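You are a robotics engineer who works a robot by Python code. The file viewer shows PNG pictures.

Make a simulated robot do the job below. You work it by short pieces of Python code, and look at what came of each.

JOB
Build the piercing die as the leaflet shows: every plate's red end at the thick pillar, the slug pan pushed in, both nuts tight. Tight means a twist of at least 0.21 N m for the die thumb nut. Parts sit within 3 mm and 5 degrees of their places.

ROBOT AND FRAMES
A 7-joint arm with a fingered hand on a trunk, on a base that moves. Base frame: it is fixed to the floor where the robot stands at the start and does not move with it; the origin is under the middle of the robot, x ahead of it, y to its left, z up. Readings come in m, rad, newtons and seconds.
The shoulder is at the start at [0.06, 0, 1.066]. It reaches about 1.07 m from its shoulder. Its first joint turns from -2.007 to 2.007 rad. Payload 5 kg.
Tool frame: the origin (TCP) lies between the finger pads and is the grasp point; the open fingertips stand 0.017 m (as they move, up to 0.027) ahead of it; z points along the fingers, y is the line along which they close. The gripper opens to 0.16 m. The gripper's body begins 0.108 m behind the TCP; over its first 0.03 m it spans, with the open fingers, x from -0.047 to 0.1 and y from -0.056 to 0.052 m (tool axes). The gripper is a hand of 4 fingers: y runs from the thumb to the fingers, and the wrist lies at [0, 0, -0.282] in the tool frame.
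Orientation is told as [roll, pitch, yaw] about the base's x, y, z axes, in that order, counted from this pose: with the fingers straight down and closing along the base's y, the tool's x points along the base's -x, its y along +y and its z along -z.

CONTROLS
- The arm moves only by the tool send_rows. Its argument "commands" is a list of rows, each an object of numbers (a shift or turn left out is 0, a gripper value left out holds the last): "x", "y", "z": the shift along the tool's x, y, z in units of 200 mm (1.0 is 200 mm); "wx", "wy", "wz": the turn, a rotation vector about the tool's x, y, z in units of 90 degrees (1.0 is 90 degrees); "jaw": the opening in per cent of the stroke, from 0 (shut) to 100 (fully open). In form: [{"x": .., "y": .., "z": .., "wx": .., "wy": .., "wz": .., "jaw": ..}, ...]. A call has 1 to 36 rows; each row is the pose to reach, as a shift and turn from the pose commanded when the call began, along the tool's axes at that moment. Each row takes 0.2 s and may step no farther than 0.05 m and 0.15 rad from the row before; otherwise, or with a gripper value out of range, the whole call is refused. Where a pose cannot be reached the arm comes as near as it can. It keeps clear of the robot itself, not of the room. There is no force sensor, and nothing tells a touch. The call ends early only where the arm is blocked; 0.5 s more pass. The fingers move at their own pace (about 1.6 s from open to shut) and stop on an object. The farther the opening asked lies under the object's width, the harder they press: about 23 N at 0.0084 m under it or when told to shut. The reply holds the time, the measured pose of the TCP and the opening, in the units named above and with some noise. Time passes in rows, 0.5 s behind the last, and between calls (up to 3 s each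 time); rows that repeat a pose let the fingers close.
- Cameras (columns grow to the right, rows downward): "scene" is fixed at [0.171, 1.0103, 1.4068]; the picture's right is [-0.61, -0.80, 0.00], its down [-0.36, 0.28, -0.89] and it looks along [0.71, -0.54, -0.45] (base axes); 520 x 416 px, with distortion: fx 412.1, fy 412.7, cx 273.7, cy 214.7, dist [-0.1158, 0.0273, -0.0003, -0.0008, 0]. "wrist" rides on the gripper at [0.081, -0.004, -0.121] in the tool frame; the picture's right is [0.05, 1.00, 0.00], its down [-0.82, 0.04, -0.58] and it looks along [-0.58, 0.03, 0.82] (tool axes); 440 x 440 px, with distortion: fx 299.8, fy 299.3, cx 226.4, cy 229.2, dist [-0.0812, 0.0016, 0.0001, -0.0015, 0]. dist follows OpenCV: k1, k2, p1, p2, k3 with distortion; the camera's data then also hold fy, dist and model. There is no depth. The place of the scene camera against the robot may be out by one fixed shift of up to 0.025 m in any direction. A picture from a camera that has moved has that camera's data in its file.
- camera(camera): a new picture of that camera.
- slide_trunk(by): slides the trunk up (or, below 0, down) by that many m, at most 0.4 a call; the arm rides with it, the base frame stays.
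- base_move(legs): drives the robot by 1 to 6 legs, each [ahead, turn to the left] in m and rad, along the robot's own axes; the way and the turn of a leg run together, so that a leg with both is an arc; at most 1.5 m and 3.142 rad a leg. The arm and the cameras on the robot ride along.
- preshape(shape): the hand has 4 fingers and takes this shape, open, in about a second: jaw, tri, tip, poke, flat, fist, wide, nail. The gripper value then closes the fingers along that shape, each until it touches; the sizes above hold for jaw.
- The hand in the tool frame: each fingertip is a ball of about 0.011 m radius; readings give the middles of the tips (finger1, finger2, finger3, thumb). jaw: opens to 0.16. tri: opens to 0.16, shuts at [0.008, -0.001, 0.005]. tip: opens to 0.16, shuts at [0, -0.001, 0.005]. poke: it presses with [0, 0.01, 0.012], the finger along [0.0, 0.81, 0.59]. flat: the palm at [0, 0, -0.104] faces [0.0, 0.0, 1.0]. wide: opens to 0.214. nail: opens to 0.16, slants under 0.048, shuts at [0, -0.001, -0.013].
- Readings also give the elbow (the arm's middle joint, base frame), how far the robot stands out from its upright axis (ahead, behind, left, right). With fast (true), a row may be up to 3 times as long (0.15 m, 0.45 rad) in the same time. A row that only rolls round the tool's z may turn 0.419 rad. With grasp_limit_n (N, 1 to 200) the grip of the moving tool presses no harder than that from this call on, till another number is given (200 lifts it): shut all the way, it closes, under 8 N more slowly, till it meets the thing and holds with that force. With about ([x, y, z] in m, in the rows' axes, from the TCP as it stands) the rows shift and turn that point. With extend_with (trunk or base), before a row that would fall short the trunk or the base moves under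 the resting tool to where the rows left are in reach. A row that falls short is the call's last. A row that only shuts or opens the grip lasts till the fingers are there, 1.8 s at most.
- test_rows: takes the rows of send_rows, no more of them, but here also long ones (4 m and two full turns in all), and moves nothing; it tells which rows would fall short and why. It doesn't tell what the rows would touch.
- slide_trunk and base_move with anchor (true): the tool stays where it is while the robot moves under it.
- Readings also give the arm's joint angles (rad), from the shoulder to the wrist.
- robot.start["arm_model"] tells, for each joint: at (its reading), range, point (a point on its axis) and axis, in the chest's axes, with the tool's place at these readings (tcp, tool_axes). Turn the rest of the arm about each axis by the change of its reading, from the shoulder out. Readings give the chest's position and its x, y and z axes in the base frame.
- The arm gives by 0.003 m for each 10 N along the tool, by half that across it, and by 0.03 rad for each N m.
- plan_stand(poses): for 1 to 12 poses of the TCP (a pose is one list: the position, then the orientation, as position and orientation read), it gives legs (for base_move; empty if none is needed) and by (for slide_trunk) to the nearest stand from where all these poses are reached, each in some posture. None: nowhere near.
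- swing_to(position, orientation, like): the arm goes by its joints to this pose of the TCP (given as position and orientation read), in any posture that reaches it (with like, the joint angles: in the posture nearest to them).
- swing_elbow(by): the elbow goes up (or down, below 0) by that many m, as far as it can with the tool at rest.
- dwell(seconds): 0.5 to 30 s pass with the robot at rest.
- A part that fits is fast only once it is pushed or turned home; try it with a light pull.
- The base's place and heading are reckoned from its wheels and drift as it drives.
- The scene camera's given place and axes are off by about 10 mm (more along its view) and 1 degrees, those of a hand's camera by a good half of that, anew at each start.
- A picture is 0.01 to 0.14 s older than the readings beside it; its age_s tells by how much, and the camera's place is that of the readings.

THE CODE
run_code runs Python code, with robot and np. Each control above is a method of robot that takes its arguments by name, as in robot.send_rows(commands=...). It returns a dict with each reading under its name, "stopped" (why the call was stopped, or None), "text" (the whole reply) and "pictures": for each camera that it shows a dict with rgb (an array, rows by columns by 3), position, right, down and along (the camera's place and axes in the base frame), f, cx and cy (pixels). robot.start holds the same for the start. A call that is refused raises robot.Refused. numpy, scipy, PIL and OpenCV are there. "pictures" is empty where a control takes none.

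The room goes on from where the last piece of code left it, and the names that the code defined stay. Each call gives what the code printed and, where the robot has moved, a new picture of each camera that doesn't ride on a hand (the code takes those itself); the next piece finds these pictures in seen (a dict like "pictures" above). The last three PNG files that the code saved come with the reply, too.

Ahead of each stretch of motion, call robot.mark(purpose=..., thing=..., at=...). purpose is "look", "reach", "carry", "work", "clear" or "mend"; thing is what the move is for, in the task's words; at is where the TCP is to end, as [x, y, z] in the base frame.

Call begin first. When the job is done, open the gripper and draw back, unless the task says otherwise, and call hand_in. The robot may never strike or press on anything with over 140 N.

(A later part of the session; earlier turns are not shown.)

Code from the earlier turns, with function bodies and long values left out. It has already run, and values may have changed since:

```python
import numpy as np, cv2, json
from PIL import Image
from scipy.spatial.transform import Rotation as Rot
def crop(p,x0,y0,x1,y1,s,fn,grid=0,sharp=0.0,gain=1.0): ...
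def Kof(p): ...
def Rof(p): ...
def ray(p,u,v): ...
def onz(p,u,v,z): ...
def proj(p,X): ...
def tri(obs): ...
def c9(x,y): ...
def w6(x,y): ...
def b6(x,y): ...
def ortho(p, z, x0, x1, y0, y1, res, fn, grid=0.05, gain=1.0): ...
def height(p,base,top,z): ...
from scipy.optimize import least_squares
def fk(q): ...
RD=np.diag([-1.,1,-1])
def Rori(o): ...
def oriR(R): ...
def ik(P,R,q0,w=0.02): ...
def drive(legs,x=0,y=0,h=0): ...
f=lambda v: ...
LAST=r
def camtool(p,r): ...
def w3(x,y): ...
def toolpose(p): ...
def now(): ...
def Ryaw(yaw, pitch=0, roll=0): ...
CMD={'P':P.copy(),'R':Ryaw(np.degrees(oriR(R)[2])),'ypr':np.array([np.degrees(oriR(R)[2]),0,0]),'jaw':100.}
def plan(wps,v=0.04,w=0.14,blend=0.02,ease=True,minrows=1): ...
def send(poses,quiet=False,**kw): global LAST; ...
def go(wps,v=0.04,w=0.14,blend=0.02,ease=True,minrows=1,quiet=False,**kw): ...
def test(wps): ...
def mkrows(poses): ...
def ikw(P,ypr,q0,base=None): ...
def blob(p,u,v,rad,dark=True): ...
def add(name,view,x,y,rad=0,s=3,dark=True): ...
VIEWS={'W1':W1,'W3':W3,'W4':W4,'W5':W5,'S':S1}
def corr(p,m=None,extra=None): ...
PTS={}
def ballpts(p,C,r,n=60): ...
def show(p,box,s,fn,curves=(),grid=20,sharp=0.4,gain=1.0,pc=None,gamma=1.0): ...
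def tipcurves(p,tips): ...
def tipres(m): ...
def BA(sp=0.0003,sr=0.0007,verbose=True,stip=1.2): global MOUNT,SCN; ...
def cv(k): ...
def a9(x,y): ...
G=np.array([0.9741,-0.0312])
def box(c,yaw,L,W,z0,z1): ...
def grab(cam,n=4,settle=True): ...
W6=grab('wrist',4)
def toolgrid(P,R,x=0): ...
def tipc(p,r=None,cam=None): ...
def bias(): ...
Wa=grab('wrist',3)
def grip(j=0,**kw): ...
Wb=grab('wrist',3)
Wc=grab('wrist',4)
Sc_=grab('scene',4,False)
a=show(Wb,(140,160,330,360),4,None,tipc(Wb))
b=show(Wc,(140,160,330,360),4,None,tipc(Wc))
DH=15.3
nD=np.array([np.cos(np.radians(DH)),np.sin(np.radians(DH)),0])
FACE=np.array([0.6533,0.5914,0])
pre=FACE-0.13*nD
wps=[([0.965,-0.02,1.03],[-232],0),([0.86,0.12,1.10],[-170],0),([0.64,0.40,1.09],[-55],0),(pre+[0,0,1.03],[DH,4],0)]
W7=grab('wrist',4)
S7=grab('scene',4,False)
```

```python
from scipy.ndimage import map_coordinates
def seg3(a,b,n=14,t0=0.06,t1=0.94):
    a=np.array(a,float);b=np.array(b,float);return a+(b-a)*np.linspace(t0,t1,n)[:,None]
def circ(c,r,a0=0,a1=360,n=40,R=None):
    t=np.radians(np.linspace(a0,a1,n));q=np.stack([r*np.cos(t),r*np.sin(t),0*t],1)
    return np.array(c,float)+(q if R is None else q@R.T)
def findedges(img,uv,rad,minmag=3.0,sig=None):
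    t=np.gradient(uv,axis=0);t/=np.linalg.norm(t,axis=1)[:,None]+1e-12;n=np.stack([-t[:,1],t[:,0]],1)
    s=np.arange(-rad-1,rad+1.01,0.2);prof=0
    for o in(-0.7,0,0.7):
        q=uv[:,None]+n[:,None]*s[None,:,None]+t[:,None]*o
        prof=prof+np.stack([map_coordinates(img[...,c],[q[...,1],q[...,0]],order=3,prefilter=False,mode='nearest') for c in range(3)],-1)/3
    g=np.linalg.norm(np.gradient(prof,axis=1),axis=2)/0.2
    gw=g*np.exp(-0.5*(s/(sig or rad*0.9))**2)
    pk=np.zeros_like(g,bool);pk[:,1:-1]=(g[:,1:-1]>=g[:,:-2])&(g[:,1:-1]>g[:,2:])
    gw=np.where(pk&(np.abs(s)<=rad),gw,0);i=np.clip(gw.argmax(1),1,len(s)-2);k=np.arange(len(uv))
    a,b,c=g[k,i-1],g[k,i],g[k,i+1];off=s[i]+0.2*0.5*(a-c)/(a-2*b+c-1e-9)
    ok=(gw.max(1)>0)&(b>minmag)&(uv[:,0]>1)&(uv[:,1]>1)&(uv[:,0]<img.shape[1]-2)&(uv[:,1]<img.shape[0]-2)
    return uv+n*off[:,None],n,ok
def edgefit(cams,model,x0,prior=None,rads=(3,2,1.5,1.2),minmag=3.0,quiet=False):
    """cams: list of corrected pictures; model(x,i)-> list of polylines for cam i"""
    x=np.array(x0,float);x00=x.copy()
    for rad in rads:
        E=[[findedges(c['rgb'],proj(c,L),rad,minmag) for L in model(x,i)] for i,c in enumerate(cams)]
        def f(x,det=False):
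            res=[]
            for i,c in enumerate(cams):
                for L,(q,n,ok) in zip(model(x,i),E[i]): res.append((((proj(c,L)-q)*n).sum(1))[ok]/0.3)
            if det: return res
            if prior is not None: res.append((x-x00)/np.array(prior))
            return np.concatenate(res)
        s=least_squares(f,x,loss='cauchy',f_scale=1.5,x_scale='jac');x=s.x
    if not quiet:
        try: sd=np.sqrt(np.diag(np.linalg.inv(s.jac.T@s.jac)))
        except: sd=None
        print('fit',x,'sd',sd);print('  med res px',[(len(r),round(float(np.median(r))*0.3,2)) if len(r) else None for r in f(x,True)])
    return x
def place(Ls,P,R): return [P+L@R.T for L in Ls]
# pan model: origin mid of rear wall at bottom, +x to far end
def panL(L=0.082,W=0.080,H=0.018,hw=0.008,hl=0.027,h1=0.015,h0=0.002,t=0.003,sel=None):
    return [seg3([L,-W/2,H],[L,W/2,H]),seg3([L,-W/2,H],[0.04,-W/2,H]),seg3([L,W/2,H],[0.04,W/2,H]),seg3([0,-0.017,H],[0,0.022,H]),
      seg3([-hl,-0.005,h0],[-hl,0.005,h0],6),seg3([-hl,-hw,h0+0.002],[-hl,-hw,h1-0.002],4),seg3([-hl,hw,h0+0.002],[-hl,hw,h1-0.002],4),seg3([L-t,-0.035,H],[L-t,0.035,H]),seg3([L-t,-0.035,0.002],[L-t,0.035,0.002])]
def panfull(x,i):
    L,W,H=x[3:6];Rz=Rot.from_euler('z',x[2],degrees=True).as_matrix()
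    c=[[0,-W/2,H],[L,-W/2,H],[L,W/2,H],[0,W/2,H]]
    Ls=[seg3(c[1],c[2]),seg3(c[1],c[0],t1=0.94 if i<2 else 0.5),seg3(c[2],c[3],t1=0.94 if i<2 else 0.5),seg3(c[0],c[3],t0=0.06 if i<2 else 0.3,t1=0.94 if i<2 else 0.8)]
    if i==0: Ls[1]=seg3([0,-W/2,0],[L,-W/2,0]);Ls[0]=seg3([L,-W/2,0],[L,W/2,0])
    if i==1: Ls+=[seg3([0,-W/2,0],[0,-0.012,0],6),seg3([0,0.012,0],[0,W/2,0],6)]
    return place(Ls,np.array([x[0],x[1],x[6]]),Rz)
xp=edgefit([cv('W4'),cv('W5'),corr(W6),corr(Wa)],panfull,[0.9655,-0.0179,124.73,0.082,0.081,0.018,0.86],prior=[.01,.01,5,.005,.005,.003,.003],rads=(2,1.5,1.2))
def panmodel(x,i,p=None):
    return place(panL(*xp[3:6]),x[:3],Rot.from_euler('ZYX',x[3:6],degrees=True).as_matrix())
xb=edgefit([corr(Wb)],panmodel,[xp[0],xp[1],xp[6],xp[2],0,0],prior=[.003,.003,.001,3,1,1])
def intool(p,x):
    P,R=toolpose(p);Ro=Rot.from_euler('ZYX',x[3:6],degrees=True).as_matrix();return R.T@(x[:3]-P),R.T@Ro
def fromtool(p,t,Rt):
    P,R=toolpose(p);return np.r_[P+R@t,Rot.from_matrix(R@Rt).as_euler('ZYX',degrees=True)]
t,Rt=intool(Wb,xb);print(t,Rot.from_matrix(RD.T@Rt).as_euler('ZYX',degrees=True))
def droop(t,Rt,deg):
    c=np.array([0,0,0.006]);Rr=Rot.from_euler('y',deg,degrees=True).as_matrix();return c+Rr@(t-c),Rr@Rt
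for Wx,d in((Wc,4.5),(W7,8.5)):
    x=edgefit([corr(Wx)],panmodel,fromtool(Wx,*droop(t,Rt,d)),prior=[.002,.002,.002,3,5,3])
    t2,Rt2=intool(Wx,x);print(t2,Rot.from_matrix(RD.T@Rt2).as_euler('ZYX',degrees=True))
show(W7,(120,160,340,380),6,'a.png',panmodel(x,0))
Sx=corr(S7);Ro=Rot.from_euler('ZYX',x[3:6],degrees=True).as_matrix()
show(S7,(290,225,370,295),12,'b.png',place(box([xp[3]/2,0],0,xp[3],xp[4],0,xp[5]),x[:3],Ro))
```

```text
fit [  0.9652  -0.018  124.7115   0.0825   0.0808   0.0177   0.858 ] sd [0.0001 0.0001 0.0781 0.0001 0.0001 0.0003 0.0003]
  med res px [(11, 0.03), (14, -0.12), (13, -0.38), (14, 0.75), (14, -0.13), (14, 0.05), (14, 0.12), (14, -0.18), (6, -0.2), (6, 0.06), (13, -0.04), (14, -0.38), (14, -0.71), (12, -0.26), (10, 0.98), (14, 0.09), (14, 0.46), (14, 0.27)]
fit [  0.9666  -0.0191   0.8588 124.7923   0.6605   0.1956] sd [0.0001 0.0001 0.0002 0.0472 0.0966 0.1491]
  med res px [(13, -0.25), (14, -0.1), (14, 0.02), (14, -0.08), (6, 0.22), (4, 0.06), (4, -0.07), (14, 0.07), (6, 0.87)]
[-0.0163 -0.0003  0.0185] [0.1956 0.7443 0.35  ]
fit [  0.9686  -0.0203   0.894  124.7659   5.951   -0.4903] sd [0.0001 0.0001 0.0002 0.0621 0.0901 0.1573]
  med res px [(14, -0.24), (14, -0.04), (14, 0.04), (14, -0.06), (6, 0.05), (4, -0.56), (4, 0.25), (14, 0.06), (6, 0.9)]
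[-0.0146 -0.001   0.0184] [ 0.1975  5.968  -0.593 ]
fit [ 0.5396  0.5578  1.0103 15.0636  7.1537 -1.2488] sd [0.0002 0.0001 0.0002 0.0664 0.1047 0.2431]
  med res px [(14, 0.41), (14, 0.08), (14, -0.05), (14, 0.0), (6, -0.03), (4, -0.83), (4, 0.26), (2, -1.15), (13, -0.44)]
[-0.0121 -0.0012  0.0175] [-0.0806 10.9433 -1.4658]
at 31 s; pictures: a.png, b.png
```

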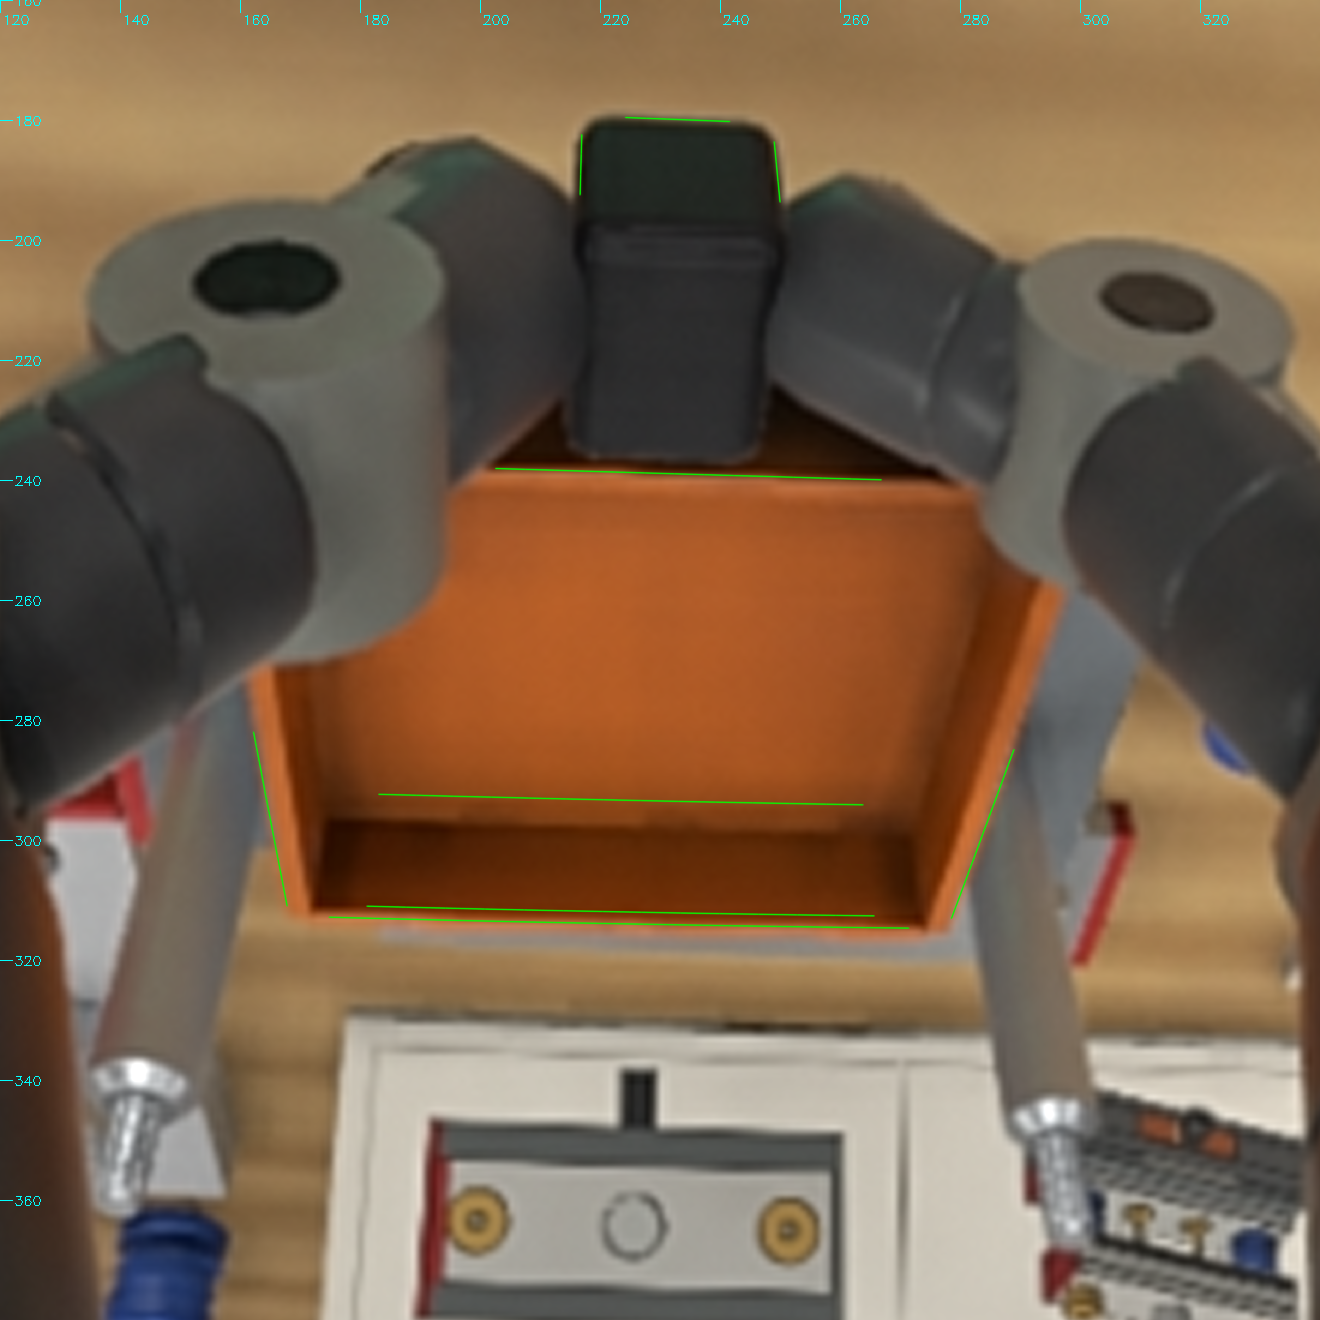

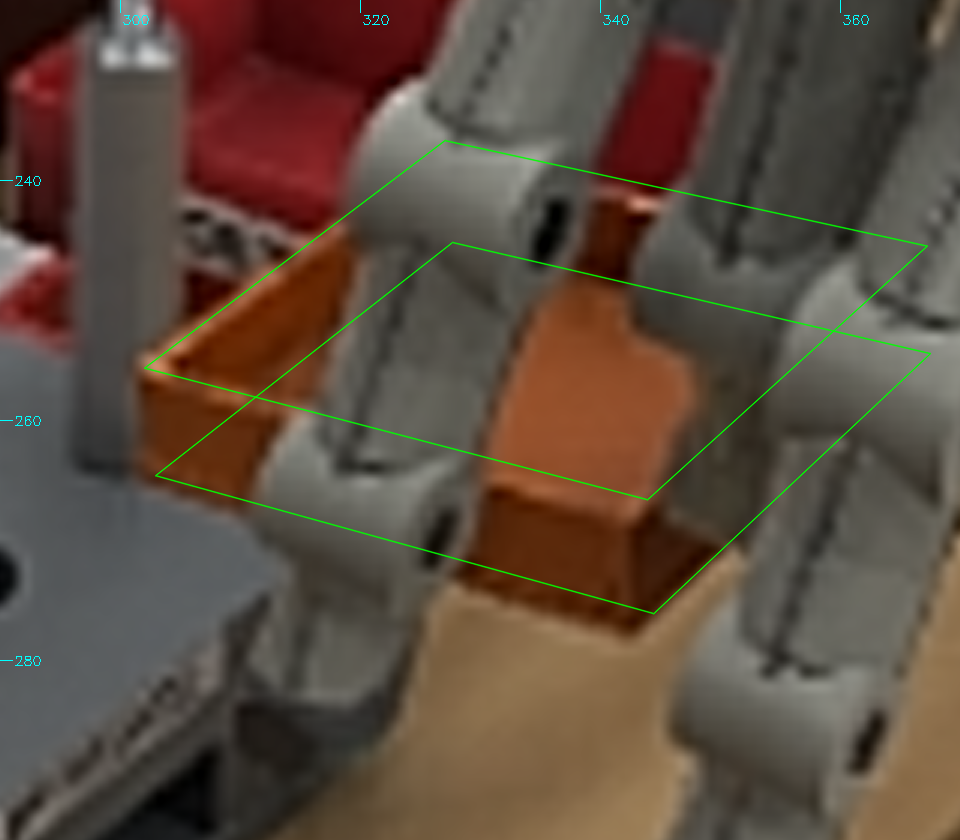

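```python
def panmodel(x,i):
    Ls=panL(*xp[3:6]);L=xp[3];H=xp[5]
    return place(Ls[:7]+[seg3([L-0.003,-0.035,0.0032],[L-0.003,0.035,0.0032])],x[:3],Rot.from_euler('ZYX',x[3:6],degrees=True).as_matrix())
def panfit(Wx,t,Rt,d=0,rads=(2,1.5,1.2)):
    x=edgefit([corr(Wx)],panmodel,fromtool(Wx,*droop(t,Rt,d)),prior=[.002,.002,.002,3,5,3],rads=rads)
    t2,Rt2=intool(Wx,x);print('in tool',t2,Rot.from_matrix(RD.T@Rt2).as_euler('ZYX',degrees=True));return x,t2,Rt2
xb,t,Rt=panfit(Wb,t,Rt)
x,t7,Rt7=panfit(W7,t,Rt,8.8)
a6=lambda x,y:(120+x/6,160+y/6)
add('pillarR','W7',*a6(120,1205),0,1);add('pillarL','W7',*a6(1072,1238),0,1);add('pillarL','S',*b6(468,325),0,1)
add('but1','W7',175,569,5);add('but1','S',*b6(1121,443),0,1);add('nut2','W7',38,947,4);add('leaf1BR','W7',*a6(347,1020),0,1)
add('nut1','W6',60+553/4,80+1219/4,5,1)
BA(verbose=False)
for k in('pillarR','pillarL','but1'):print(k,PTS[k])
robot.mark(purpose='carry',thing='slug pan',at=list(FACE-0.05*nD+[0,0,0.887]))
pre=FACE-0.117*nD
b=bias()
go([(pre+[0,0,0.892]-b,[DH+0.2,11,0],0)],v=0.03)
W8=grab('wrist',4);S8=grab('scene',4,False);VIEWS['W8']=W8
x,t8,Rt8=panfit(W8,t7,Rt7,0.8)
show(W8,(100,160,360,420),5,'a.png',panmodel(x,0),gamma=0.8)
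Ro=Rot.from_euler('ZYX',x[3:6],degrees=True).as_matrix()
show(S8,(255,255,385,365),10,'b.png',place(box([xp[3]/2,0],0,xp[3],xp[4],0,xp[5]),x[:3],Ro),gamma=0.8)
```

```text
fit [  0.9663  -0.0186   0.8581 124.7662   0.1274   0.2158] sd [0.0001 0.0002 0.0002 0.0476 0.1357 0.2558]
  med res px [(13, 0.33), (14, -0.06), (14, 0.04), (14, -0.11), (6, 0.5), (4, -0.06), (4, 0.09), (14, -0.49)]
in tool [-0.0169 -0.0003  0.0191] [0.168  0.2112 0.3701]
fit [ 0.5391  0.5577  1.0108 15.0827  7.5826 -0.8352] sd [0.0002 0.0001 0.0002 0.072  0.0865 0.1546]
  med res px [(14, -0.1), (14, 0.08), (14, -0.03), (14, 0.08), (6, -0.17), (4, -0.64), (4, 0.25), (14, 0.22)]
in tool [-0.0117 -0.0012  0.017 ] [-0.0629 11.3723 -1.0512]
mount [-2.2281  4.0471 -4.627   0.9107 -9.5873 -4.7965] +- [0.5784 0.4423 0.7005 1.2236 1.5359 1.0735] tool [-0.7554 -2.1913 -6.114 ]
scene [ 10.0989  23.4705  -9.1545  18.2107 -19.7199  -2.2202] tips [-0.474   0.0515 -0.6316  0.5302 -0.6733  0.0966]
W1 rms 0.16 [ 0.  -0.1  0.3 -0.   0.3 -0. ] []
W3 rms 0.35 [-0.  -0.5  0.1  1.2 -0.3  0.3] [('pan d', [-0.6, -1.2])]
W4 rms 0.36 [ 0.3  0.3 -0.2 -0.5  0.6 -0.1] [('hand a', [0.5, -1.2])]
W5 rms 0.28 [-0.   0.1 -0.2 -0.2 -0.1 -0.1] []
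W6 rms 0.04 [-0.1 -0.   0.   0.1 -0.1  0.1] []
W7 rms 0.15 [-0.   0.  -0.1 -0.2 -0.2  0. ] []
S rms 0.27 [0. 0. 0. 0. 0. 0.] [('cap1', [-1.1, -0.1])]
pillarR [0.7193 0.5307 1.0158]
pillarL [0.681  0.673  1.0157]
but1 [0.6566 0.4018 0.8789]
t 33.0 cmd [0.5419 0.5622 0.8951] [15.5 11.   0. ] | err mm [ 1.6 -2.3 -0.4] rot mrad [2.6 1.5 1.7] gap 0.0155
   q [-0.644, 0.307, 0.066, 2.449, -0.618, 0.316, -0.456] tips [[0.0296, 0.0941, 0.0048], [-0.0006, 0.0152, 0.0048], [-0.0304, 0.0933, 0.0047], [0.0002, -0.0191, 0.0027]] read-cam [ 0.6 -0.1  1.8]
fit [ 0.5578  0.5626  0.8802 15.5555  0.9323 -0.9366] sd [0.0002 0.0001 0.0002 0.068  0.0877 0.1621]
  med res px [(14, 0.01), (14, 0.17), (14, -0.14), (14, 0.11), (6, -0.3), (4, -0.22), (4, 0.17), (13, 0.06)]
in tool [-0.0115 -0.0013  0.0169] [-0.0476 11.8909 -1.1126]
at 33 s; pictures: scene, a.png, b.png
```

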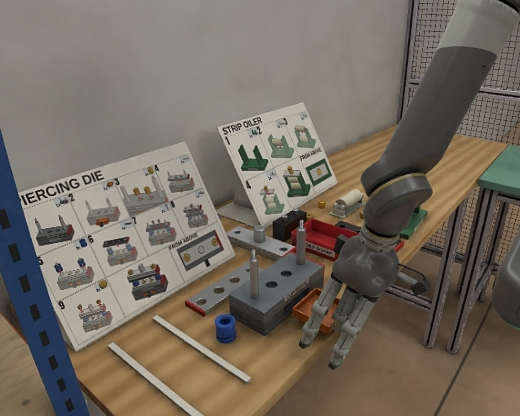

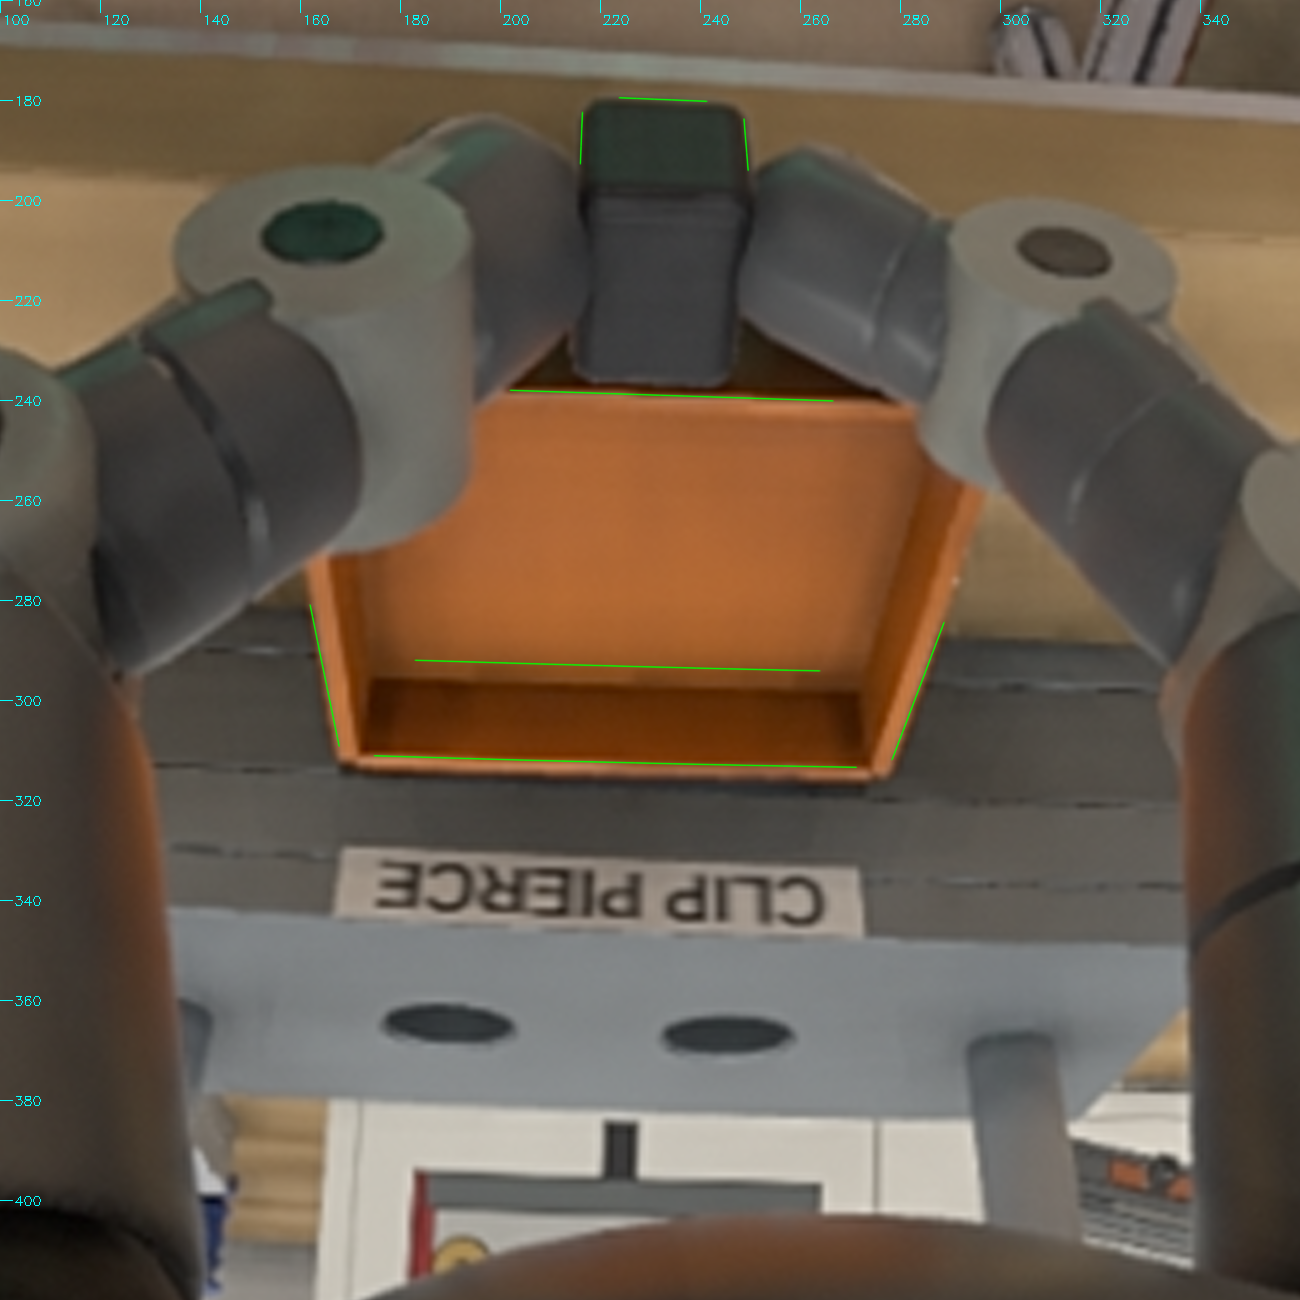

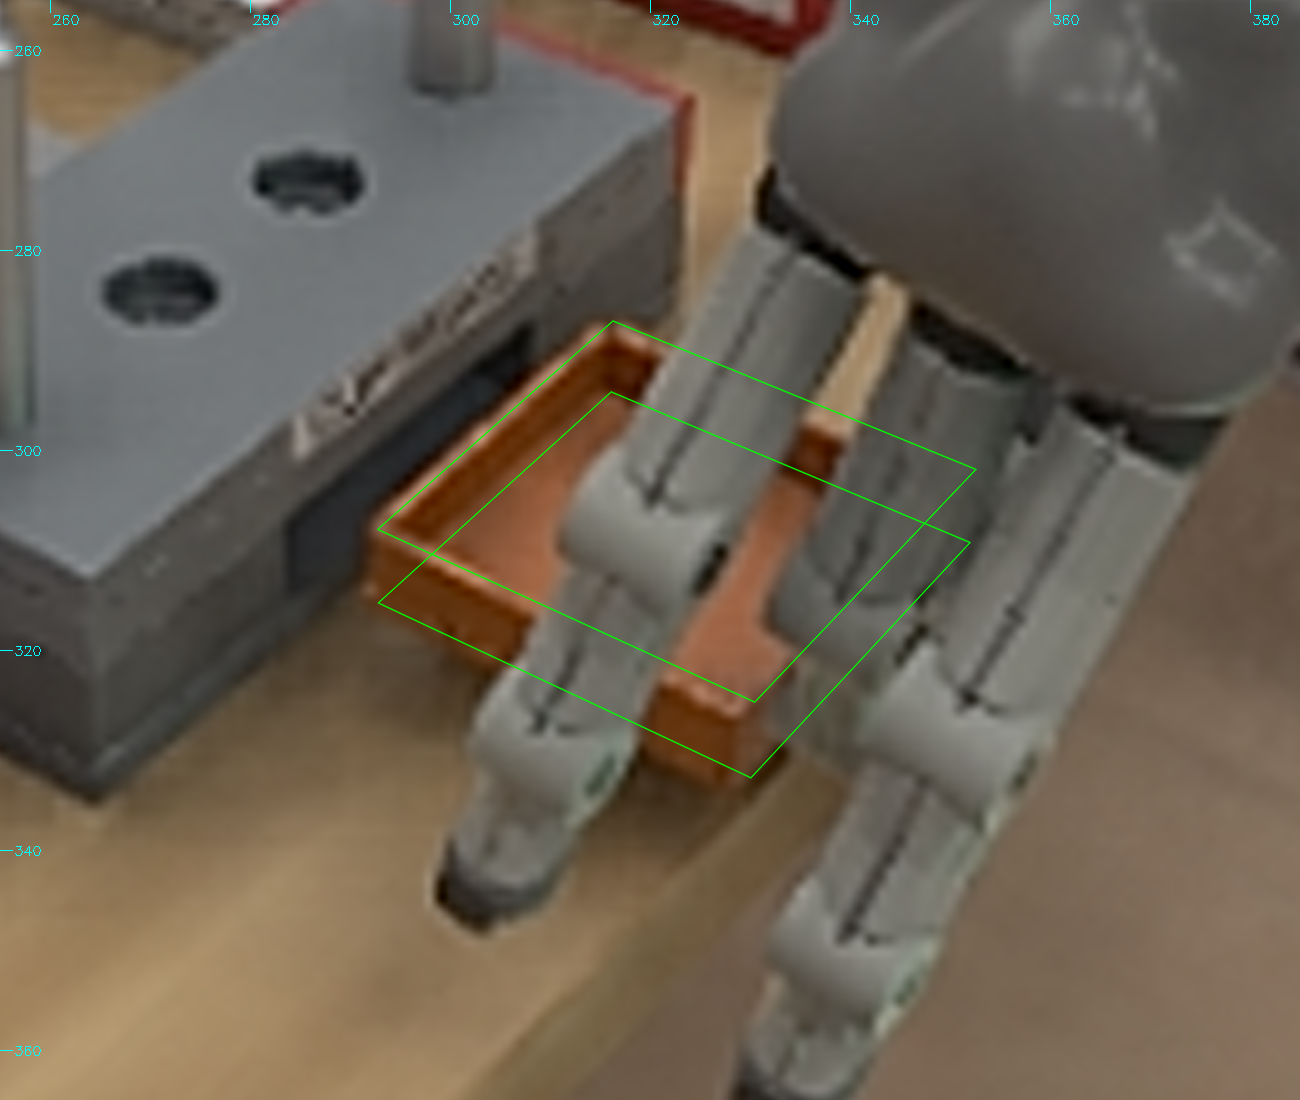

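```python
a5=lambda x,y:(100+x/5,160+y/5)
for n,uv,s in(('holeR',a5(449,1024),(255+308/10,255+181/10)),('holeL',a5(727,1035),(255+161/10,255+291/10))):
    add(n,'W8',*uv,0,1);add(n,'S',*s,0,1)
add('lab1','W8',*a5(343,846),0,1);add('lab1','S',255+860/16,265+272/16,0,1);add('lab2','W8',*a5(861,866),0,1);add('lab2','S',255+468/16,265+580/16,0,1)
BA(verbose=False)
for k in('pillarR','pillarL','holeR','holeL','lab1','lab2'):print(k,PTS[k])
def dieR(x): return Rot.from_euler('z',x[2],degrees=True).as_matrix()
def diemodel(x,i):
    d,zt,z0,z1,z2,hs,hr=x[3:10]
    if i==0:
        Ls=[seg3([-d,-0.058,zt],[-d,-0.044,zt],6),seg3([-d,0.044,zt],[-d,0.085,zt],10),seg3([d,-0.04,zt],[d,0.06,zt]),seg3([-d,0.058,z0],[-d,0.085,z0],8),circ([0,-hs,zt],hr,n=30),circ([0,hs,zt],hr,n=30)]
    else:
        Ls=[seg3([-d,-0.09,zt],[-d,-0.044,zt],10),seg3([-d,0.044,zt],[-d,0.095,zt],10),seg3([d,-0.08,zt],[d,-0.01,zt]),seg3([-d,-0.09,z0],[-d,0.095,z0],20),circ([0,-hs,zt],hr,n=20),circ([0,hs,zt],hr,n=20),seg3([-d,-0.04,z2],[-d,0.04,z2])]
    return place(Ls,np.array([x[0],x[1],0]),dieR(x))
xd=edgefit([cv('W8'),cv('S')],diemodel,[0.700,0.602,15.1,0.046,0.914,0.859,0.867,0.889,0.024,0.011],prior=[.003,.003,1,.003,.003,.003,.003,.003,.002,.002],rads=(2.5,1.5,1.2))
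def dieP(n,l,z): return np.array([xd[0],xd[1],0])+dieR(xd)@[n,l,z]
def hit(cam,u,v,n0):
    d=ray(cam,u,v);o=cam['position'];R=dieR(xd);c=np.array([xd[0],xd[1],0]);o=R.T@(o-c);d=R.T@d;return o+d*(n0-o[0])/d[0]
for nm,p in dict(bot=a5(1050,641),l1=a5(1050,686),l1b=a5(220,651),l2=a5(1050,803),l2b=a5(220,766),roof=a5(600,788),l3=a5(1050,884),top=a5(1050,942),lab1=a5(343,846),lab2=a5(861,866)).items(): print(nm,hit(cv('W8'),*p,-xd[3]))
for nm,p in dict(sl_TL=(458,672),sl_BL=(458,795),sl_TR=(845,355),sl_BR=(845,475),FL=(150,768),FR=(1110,15)).items(): print(nm,hit(cv('S'),255+p[0]/16,265+p[1]/16,-xd[3]))
def panmodel2(x,i):
    L,W,H=xp[3:6]
    if i==0: Ls=panL(L,W,H)[:7]+[seg3([L-0.003,-0.035,H],[L-0.003,0.035,H])]
    else: Ls=[seg3([L,-W/2,H],[L,W/2,H]),seg3([L,W/2,0],[0.058,W/2,0],6),seg3([L,W/2,0],[L,W/2,H],5,0.2,0.8),seg3([0.018,W/2,0],[0,W/2,0],5),seg3([L,-W/2,H],[L-0.012,-W/2,H],4)]
    return place(Ls,x[:3],Rot.from_euler('ZYX',x[3:6],degrees=True).as_matrix())
x=edgefit([cv('W8'),corr(S8)],panmodel2,fromtool(W8,*droop(t8,Rt8,-1.6)),prior=[.002,.002,.002,3,5,3],rads=(1.2,1.2,1.0))
t8,Rt8=intool(W8,x);print(t8,Rot.from_matrix(RD.T@Rt8).as_euler('ZYX',degrees=True))
Ro=Rot.from_euler('ZYX',x[3:6],degrees=True).as_matrix()
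for q in([0,0,0],[xp[3],0,0],[xp[3],-0.04,0],[xp[3],0.04,0]): print(q,dieR(xd).T@(x[:3]+Ro@q-dieP(0,0,0)))
show(W8,(120,220,360,400),6,'a.png',panmodel2(x,0)+diemodel(xd,0),gamma=0.7,pc=cv('W8'))
show(S8,(255,255,385,365),10,'b.png',panmodel2(x,1)+diemodel(xd,1),gamma=0.7)
```

```text
mount [-2.219   4.0442 -4.635   0.7805 -9.6445 -4.8065] +- [0.5779 0.4418 0.6998 1.217  1.534  1.0744] tool [-0.748  -2.1826 -6.1188]
scene [ 10.6373  22.5405  -7.9638  17.6967 -19.9839  -1.6809] tips [-0.4756  0.0209 -0.6217  0.4997 -0.6737  0.0662]
W1 rms 0.15 [ 0.  -0.1  0.3  0.   0.2 -0.1] []
W3 rms 0.35 [-0.  -0.5  0.1  1.2 -0.3  0.3] [('pan d', [-0.6, -1.3])]
W4 rms 0.36 [ 0.3  0.3 -0.2 -0.5  0.6 -0.2] [('hand a', [0.6, -1.2])]
W5 rms 0.28 [-0.   0.1 -0.2 -0.3 -0.1 -0.1] []
W6 rms 0.03 [-0.1 -0.   0.   0.  -0.1  0.1] []
W7 rms 0.15 [-0.1  0.1 -0.1 -0.3 -0.3  0.1] []
W8 rms 0.05 [ 0.1 -0.1  0.   0.1  0.1 -0. ] []
S rms 0.26 [0. 0. 0. 0. 0. 0.] [('cap1', [-1.0, -0.1])]
pillarR [0.7193 0.5306 1.016 ]
pillarL [0.6807 0.6726 1.0161]
holeR [0.7073 0.5779 0.913 ]
holeL [0.6946 0.6243 0.913 ]
lab1 [0.6662 0.5507 0.9027]
lab2 [0.6467 0.6284 0.902 ]
fit [ 0.7004  0.601  14.9064  0.045   0.9134  0.8585  0.867   0.8904  0.0239  0.0107] sd [0.0002 0.0001 0.0955 0.0001 0.0001 0.0002 0.003  0.0003 0.0001 0.0001]
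  med res px [(6, -0.1), (10, -0.38), (14, -0.18), (8, -0.08), (29, 0.2), (30, 0.19), (10, -0.09), (10, 0.11), (14, -0.05), (20, 0.08), (20, -0.13), (20, 0.04), (14, -0.01)]
bot [-0.045   0.0777  0.8589]
l1 [-0.045   0.0762  0.8681]
l1b [-0.045  -0.0656  0.8688]
l2 [-0.045   0.0724  0.8902]
l2b [-0.045  -0.0614  0.89  ]
roof [-0.045  -0.0008  0.8905]
l3 [-0.045   0.0701  0.9041]
top [-0.045   0.0686  0.9135]
lab1 [-0.045  -0.04    0.9023]
lab2 [-0.045   0.0403  0.902 ]
sl_TL [-0.045   0.0424  0.8895]
sl_BL [-0.045   0.0422  0.8707]
sl_TR [-0.045  -0.0386  0.8895]
sl_BR [-0.045  -0.0397  0.8699]
FL [-0.045   0.0989  0.9115]
FR [-0.045  -0.0992  0.9099]
fit [ 0.5599  0.5634  0.8784 15.3693 -0.8967 -1.0587] sd [0.0002 0.0001 0.0002 0.0725 0.082  0.1564]
  med res px [(14, -0.12), (14, 0.05), (14, -0.07), (14, -0.1), (6, 0.18), (4, -0.9), (4, 0.26), (14, 0.27), (14, -0.22), (6, -0.69), (5, -0.07), (4, -1.01), (4, 0.18)]
[-0.0133 -0.0011  0.0191] [-0.231  10.0614 -1.2696]
[0, 0, 0] [-0.1455 -0.0001  0.8784]
[np.float64(0.08252300332739253), 0, 0] [-0.063   0.0006  0.8797]
[np.float64(0.08252300332739253), -0.04, 0] [-0.0627 -0.0394  0.8804]
[np.float64(0.08252300332739253), 0.04, 0] [-0.0633  0.0405  0.879 ]
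at 33 s; pictures: a.png, b.png
```

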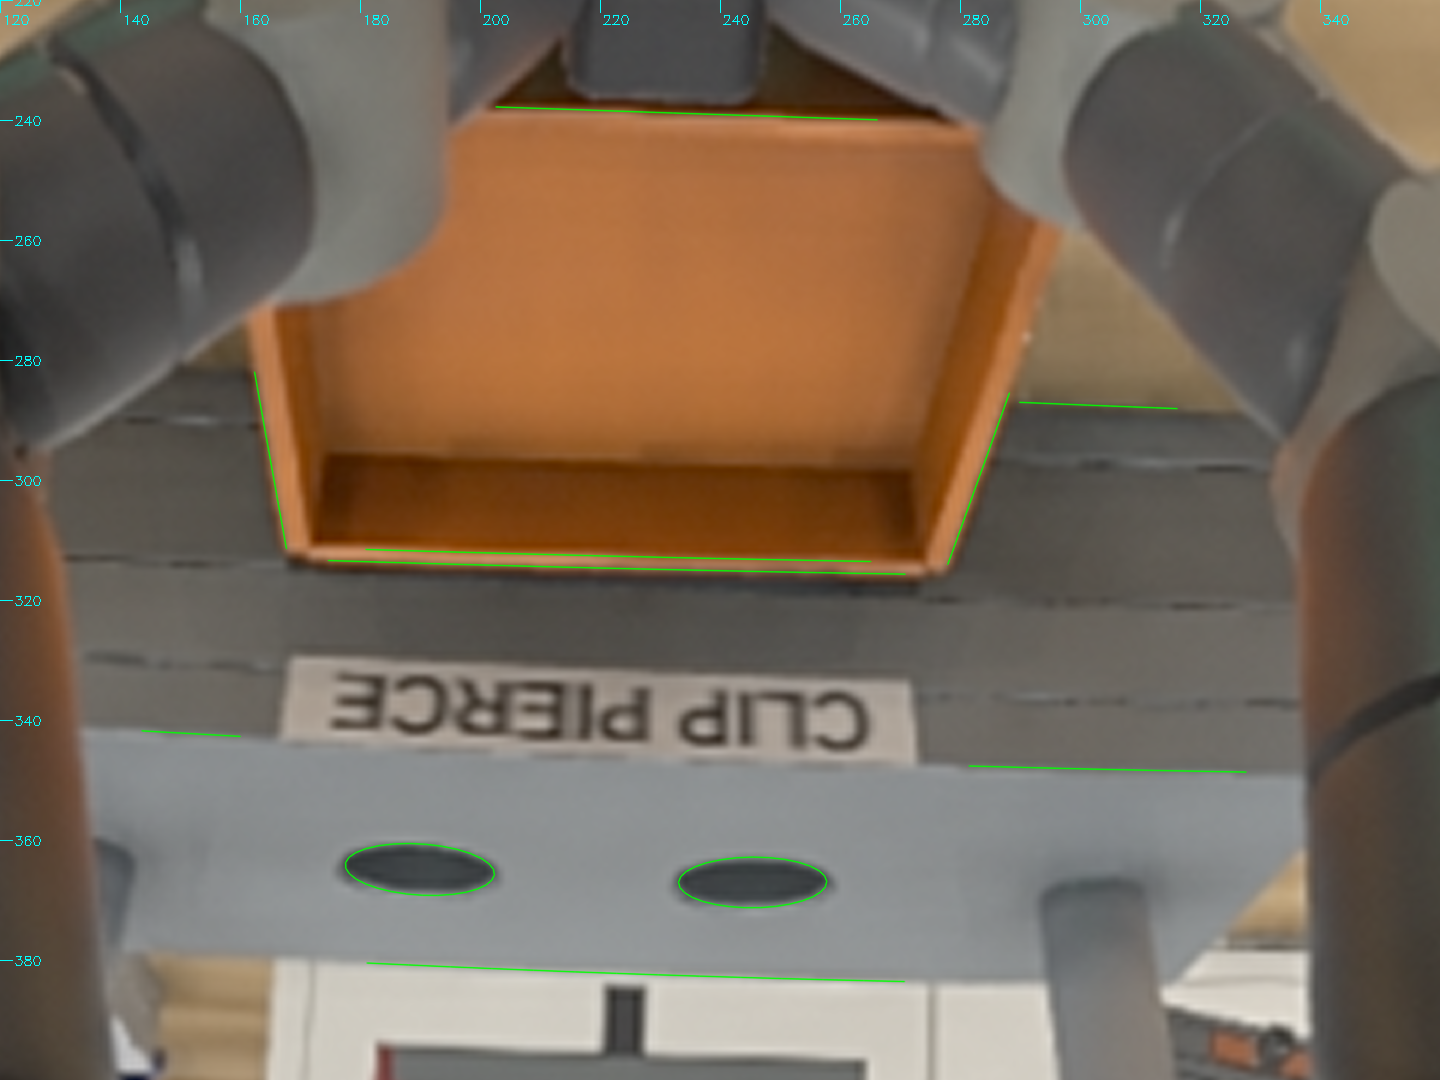

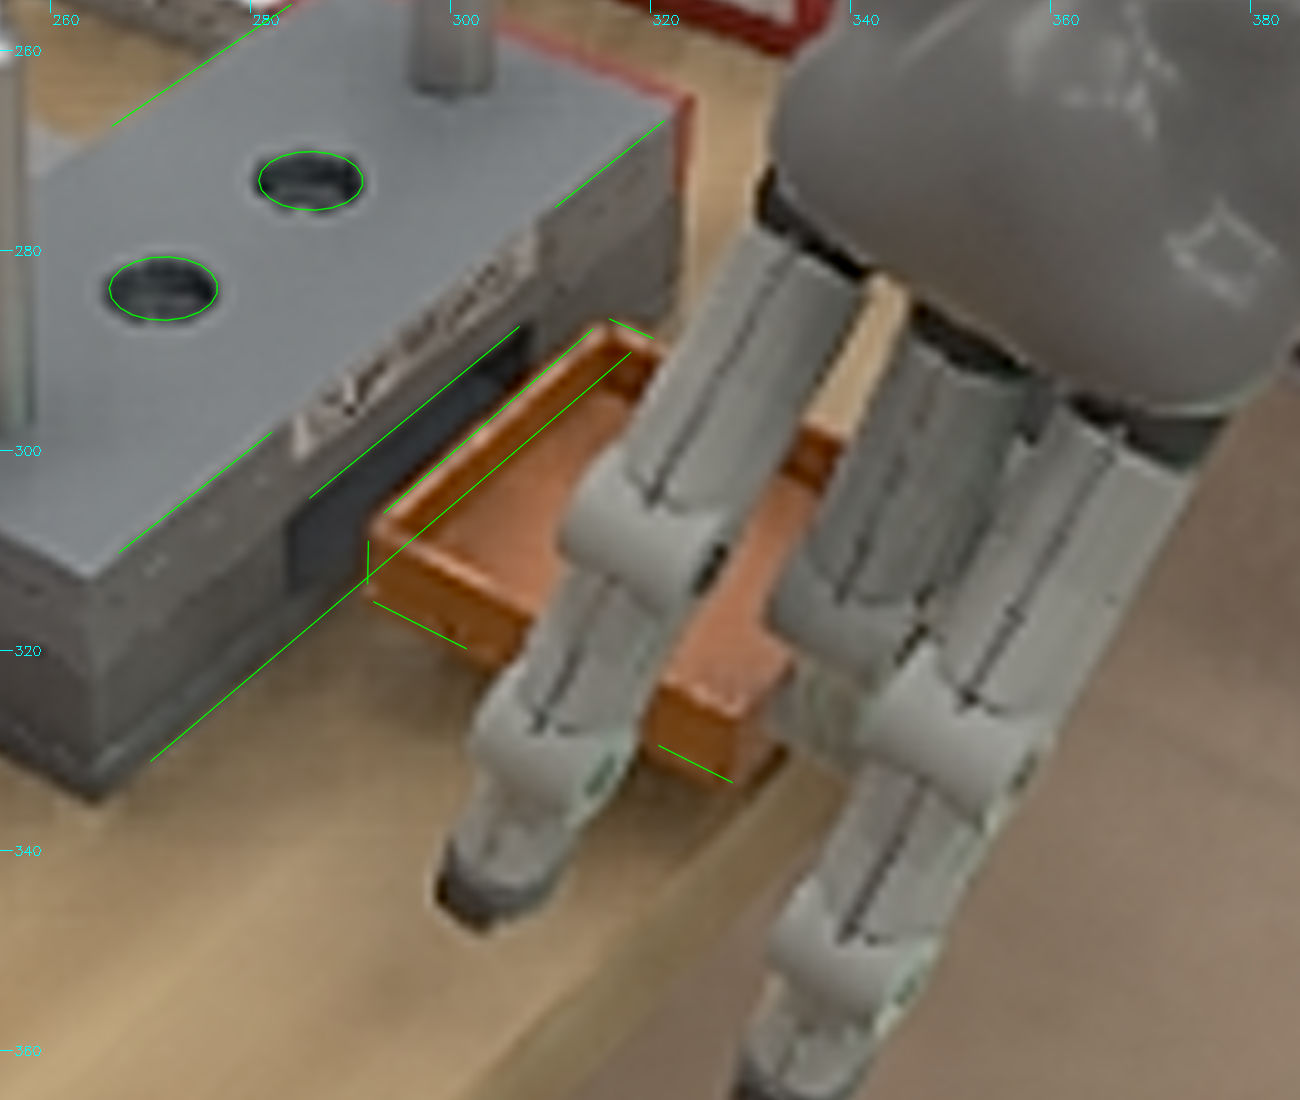

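```python
xd[2]=15.1;DH=15.1;nD=dieR(xd)[:,0];lD=dieR(xd)[:,1]
def ypr_of(R):
    e=Rot.from_matrix(R@RD.T).as_euler('ZYX',degrees=True);y=e[0]+360*np.round((CMD['ypr'][0]-e[0])/360);return np.array([y,-e[1],e[2]])
def target(t,Rt,Pobj,Robj,meas=None):
    """command that puts the held object (t,Rt in tool) at Pobj,Robj, with the present bias taken out"""
    Pm,Rm=now() if meas is None else meas
    R=Robj@Rt.T;P=Pobj-R@t
    return P-(Pm-CMD['P']),ypr_of(R@Rm.T@CMD['R'])
Rp=dieR(xd)@Rot.from_euler('y',-0.3,degrees=True).as_matrix()
P,ypr=target(t8,Rt8,dieP(-0.049-xp[3],0.0004,0.8702),Rp);print(P,ypr)
go([(P,ypr,0)],v=0.007)
W9=grab('wrist',4);S9=grab('scene',4,False);VIEWS['W9']=W9
x=edgefit([corr(W9)],panmodel2,fromtool(W9,*droop(t8,Rt8,0.3)),prior=[.0005,.0005,.0005,3,5,3],rads=(1.2,1.2,1.0))
t9,Rt9=intool(W9,x);Ro=Rot.from_euler('ZYX',x[3:6],degrees=True).as_matrix()
for q in([0,0,0],[xp[3],0,0],[xp[3],-0.04,0],[xp[3],0.04,0]): print(q,dieR(xd).T@(x[:3]+Ro@q-dieP(0,0,0)))
slot=[np.array([dieP(-0.045,a,b) for a,b in((-0.042,0.8685),(-0.042,0.89),(0.042,0.89),(0.042,0.8685))])]
show(W9,(140,260,310,360),9,'a.png',[],gamma=0.6)
show(W9,(140,260,310,360),9,'b.png',slot+diemodel(xd,0),gamma=0.6)
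show(S9,(270,270,340,330),16,'c.png',gamma=0.6,grid=10)
```

```text
[0.5555 0.5657 0.8871] [15.0416 10.404   1.0778]
t 34.1 cmd [0.5555 0.5657 0.8871] [15.0416 10.404   1.0778] | err mm [ 0.  -1.1 -0.9] rot mrad [ 0.9 -5.6 -0. ] gap 0.0155
   q [-0.595, 0.344, 0.08, 2.423, -0.599, 0.288, -0.485] tips [[0.0296, 0.0941, 0.0048], [-0.0006, 0.0152, 0.0048], [-0.0304, 0.0933, 0.0047], [0.0002, -0.0191, 0.0027]] read-cam [1.6 0.5 1.8]
fit [ 0.5715  0.568   0.8703 15.056  -0.336  -0.1655] sd [0.0002 0.0001 0.0002 0.0655 0.0884 0.167 ]
  med res px [(14, -0.17), (14, -0.01), (14, -0.01), (14, -0.03), (6, 0.04), (4, -0.72), (4, 0.25), (14, 0.22)]
[0, 0, 0] [-0.133   0.0017  0.8703]
[np.float64(0.08252300332739253), 0, 0] [-0.0505  0.0017  0.8708]
[np.float64(0.08252300332739253), -0.04, 0] [-0.0505 -0.0383  0.8709]
[np.float64(0.08252300332739253), 0.04, 0] [-0.0505  0.0417  0.8706]
at 34 s; pictures: scene, a.png, b.png, c.png
```

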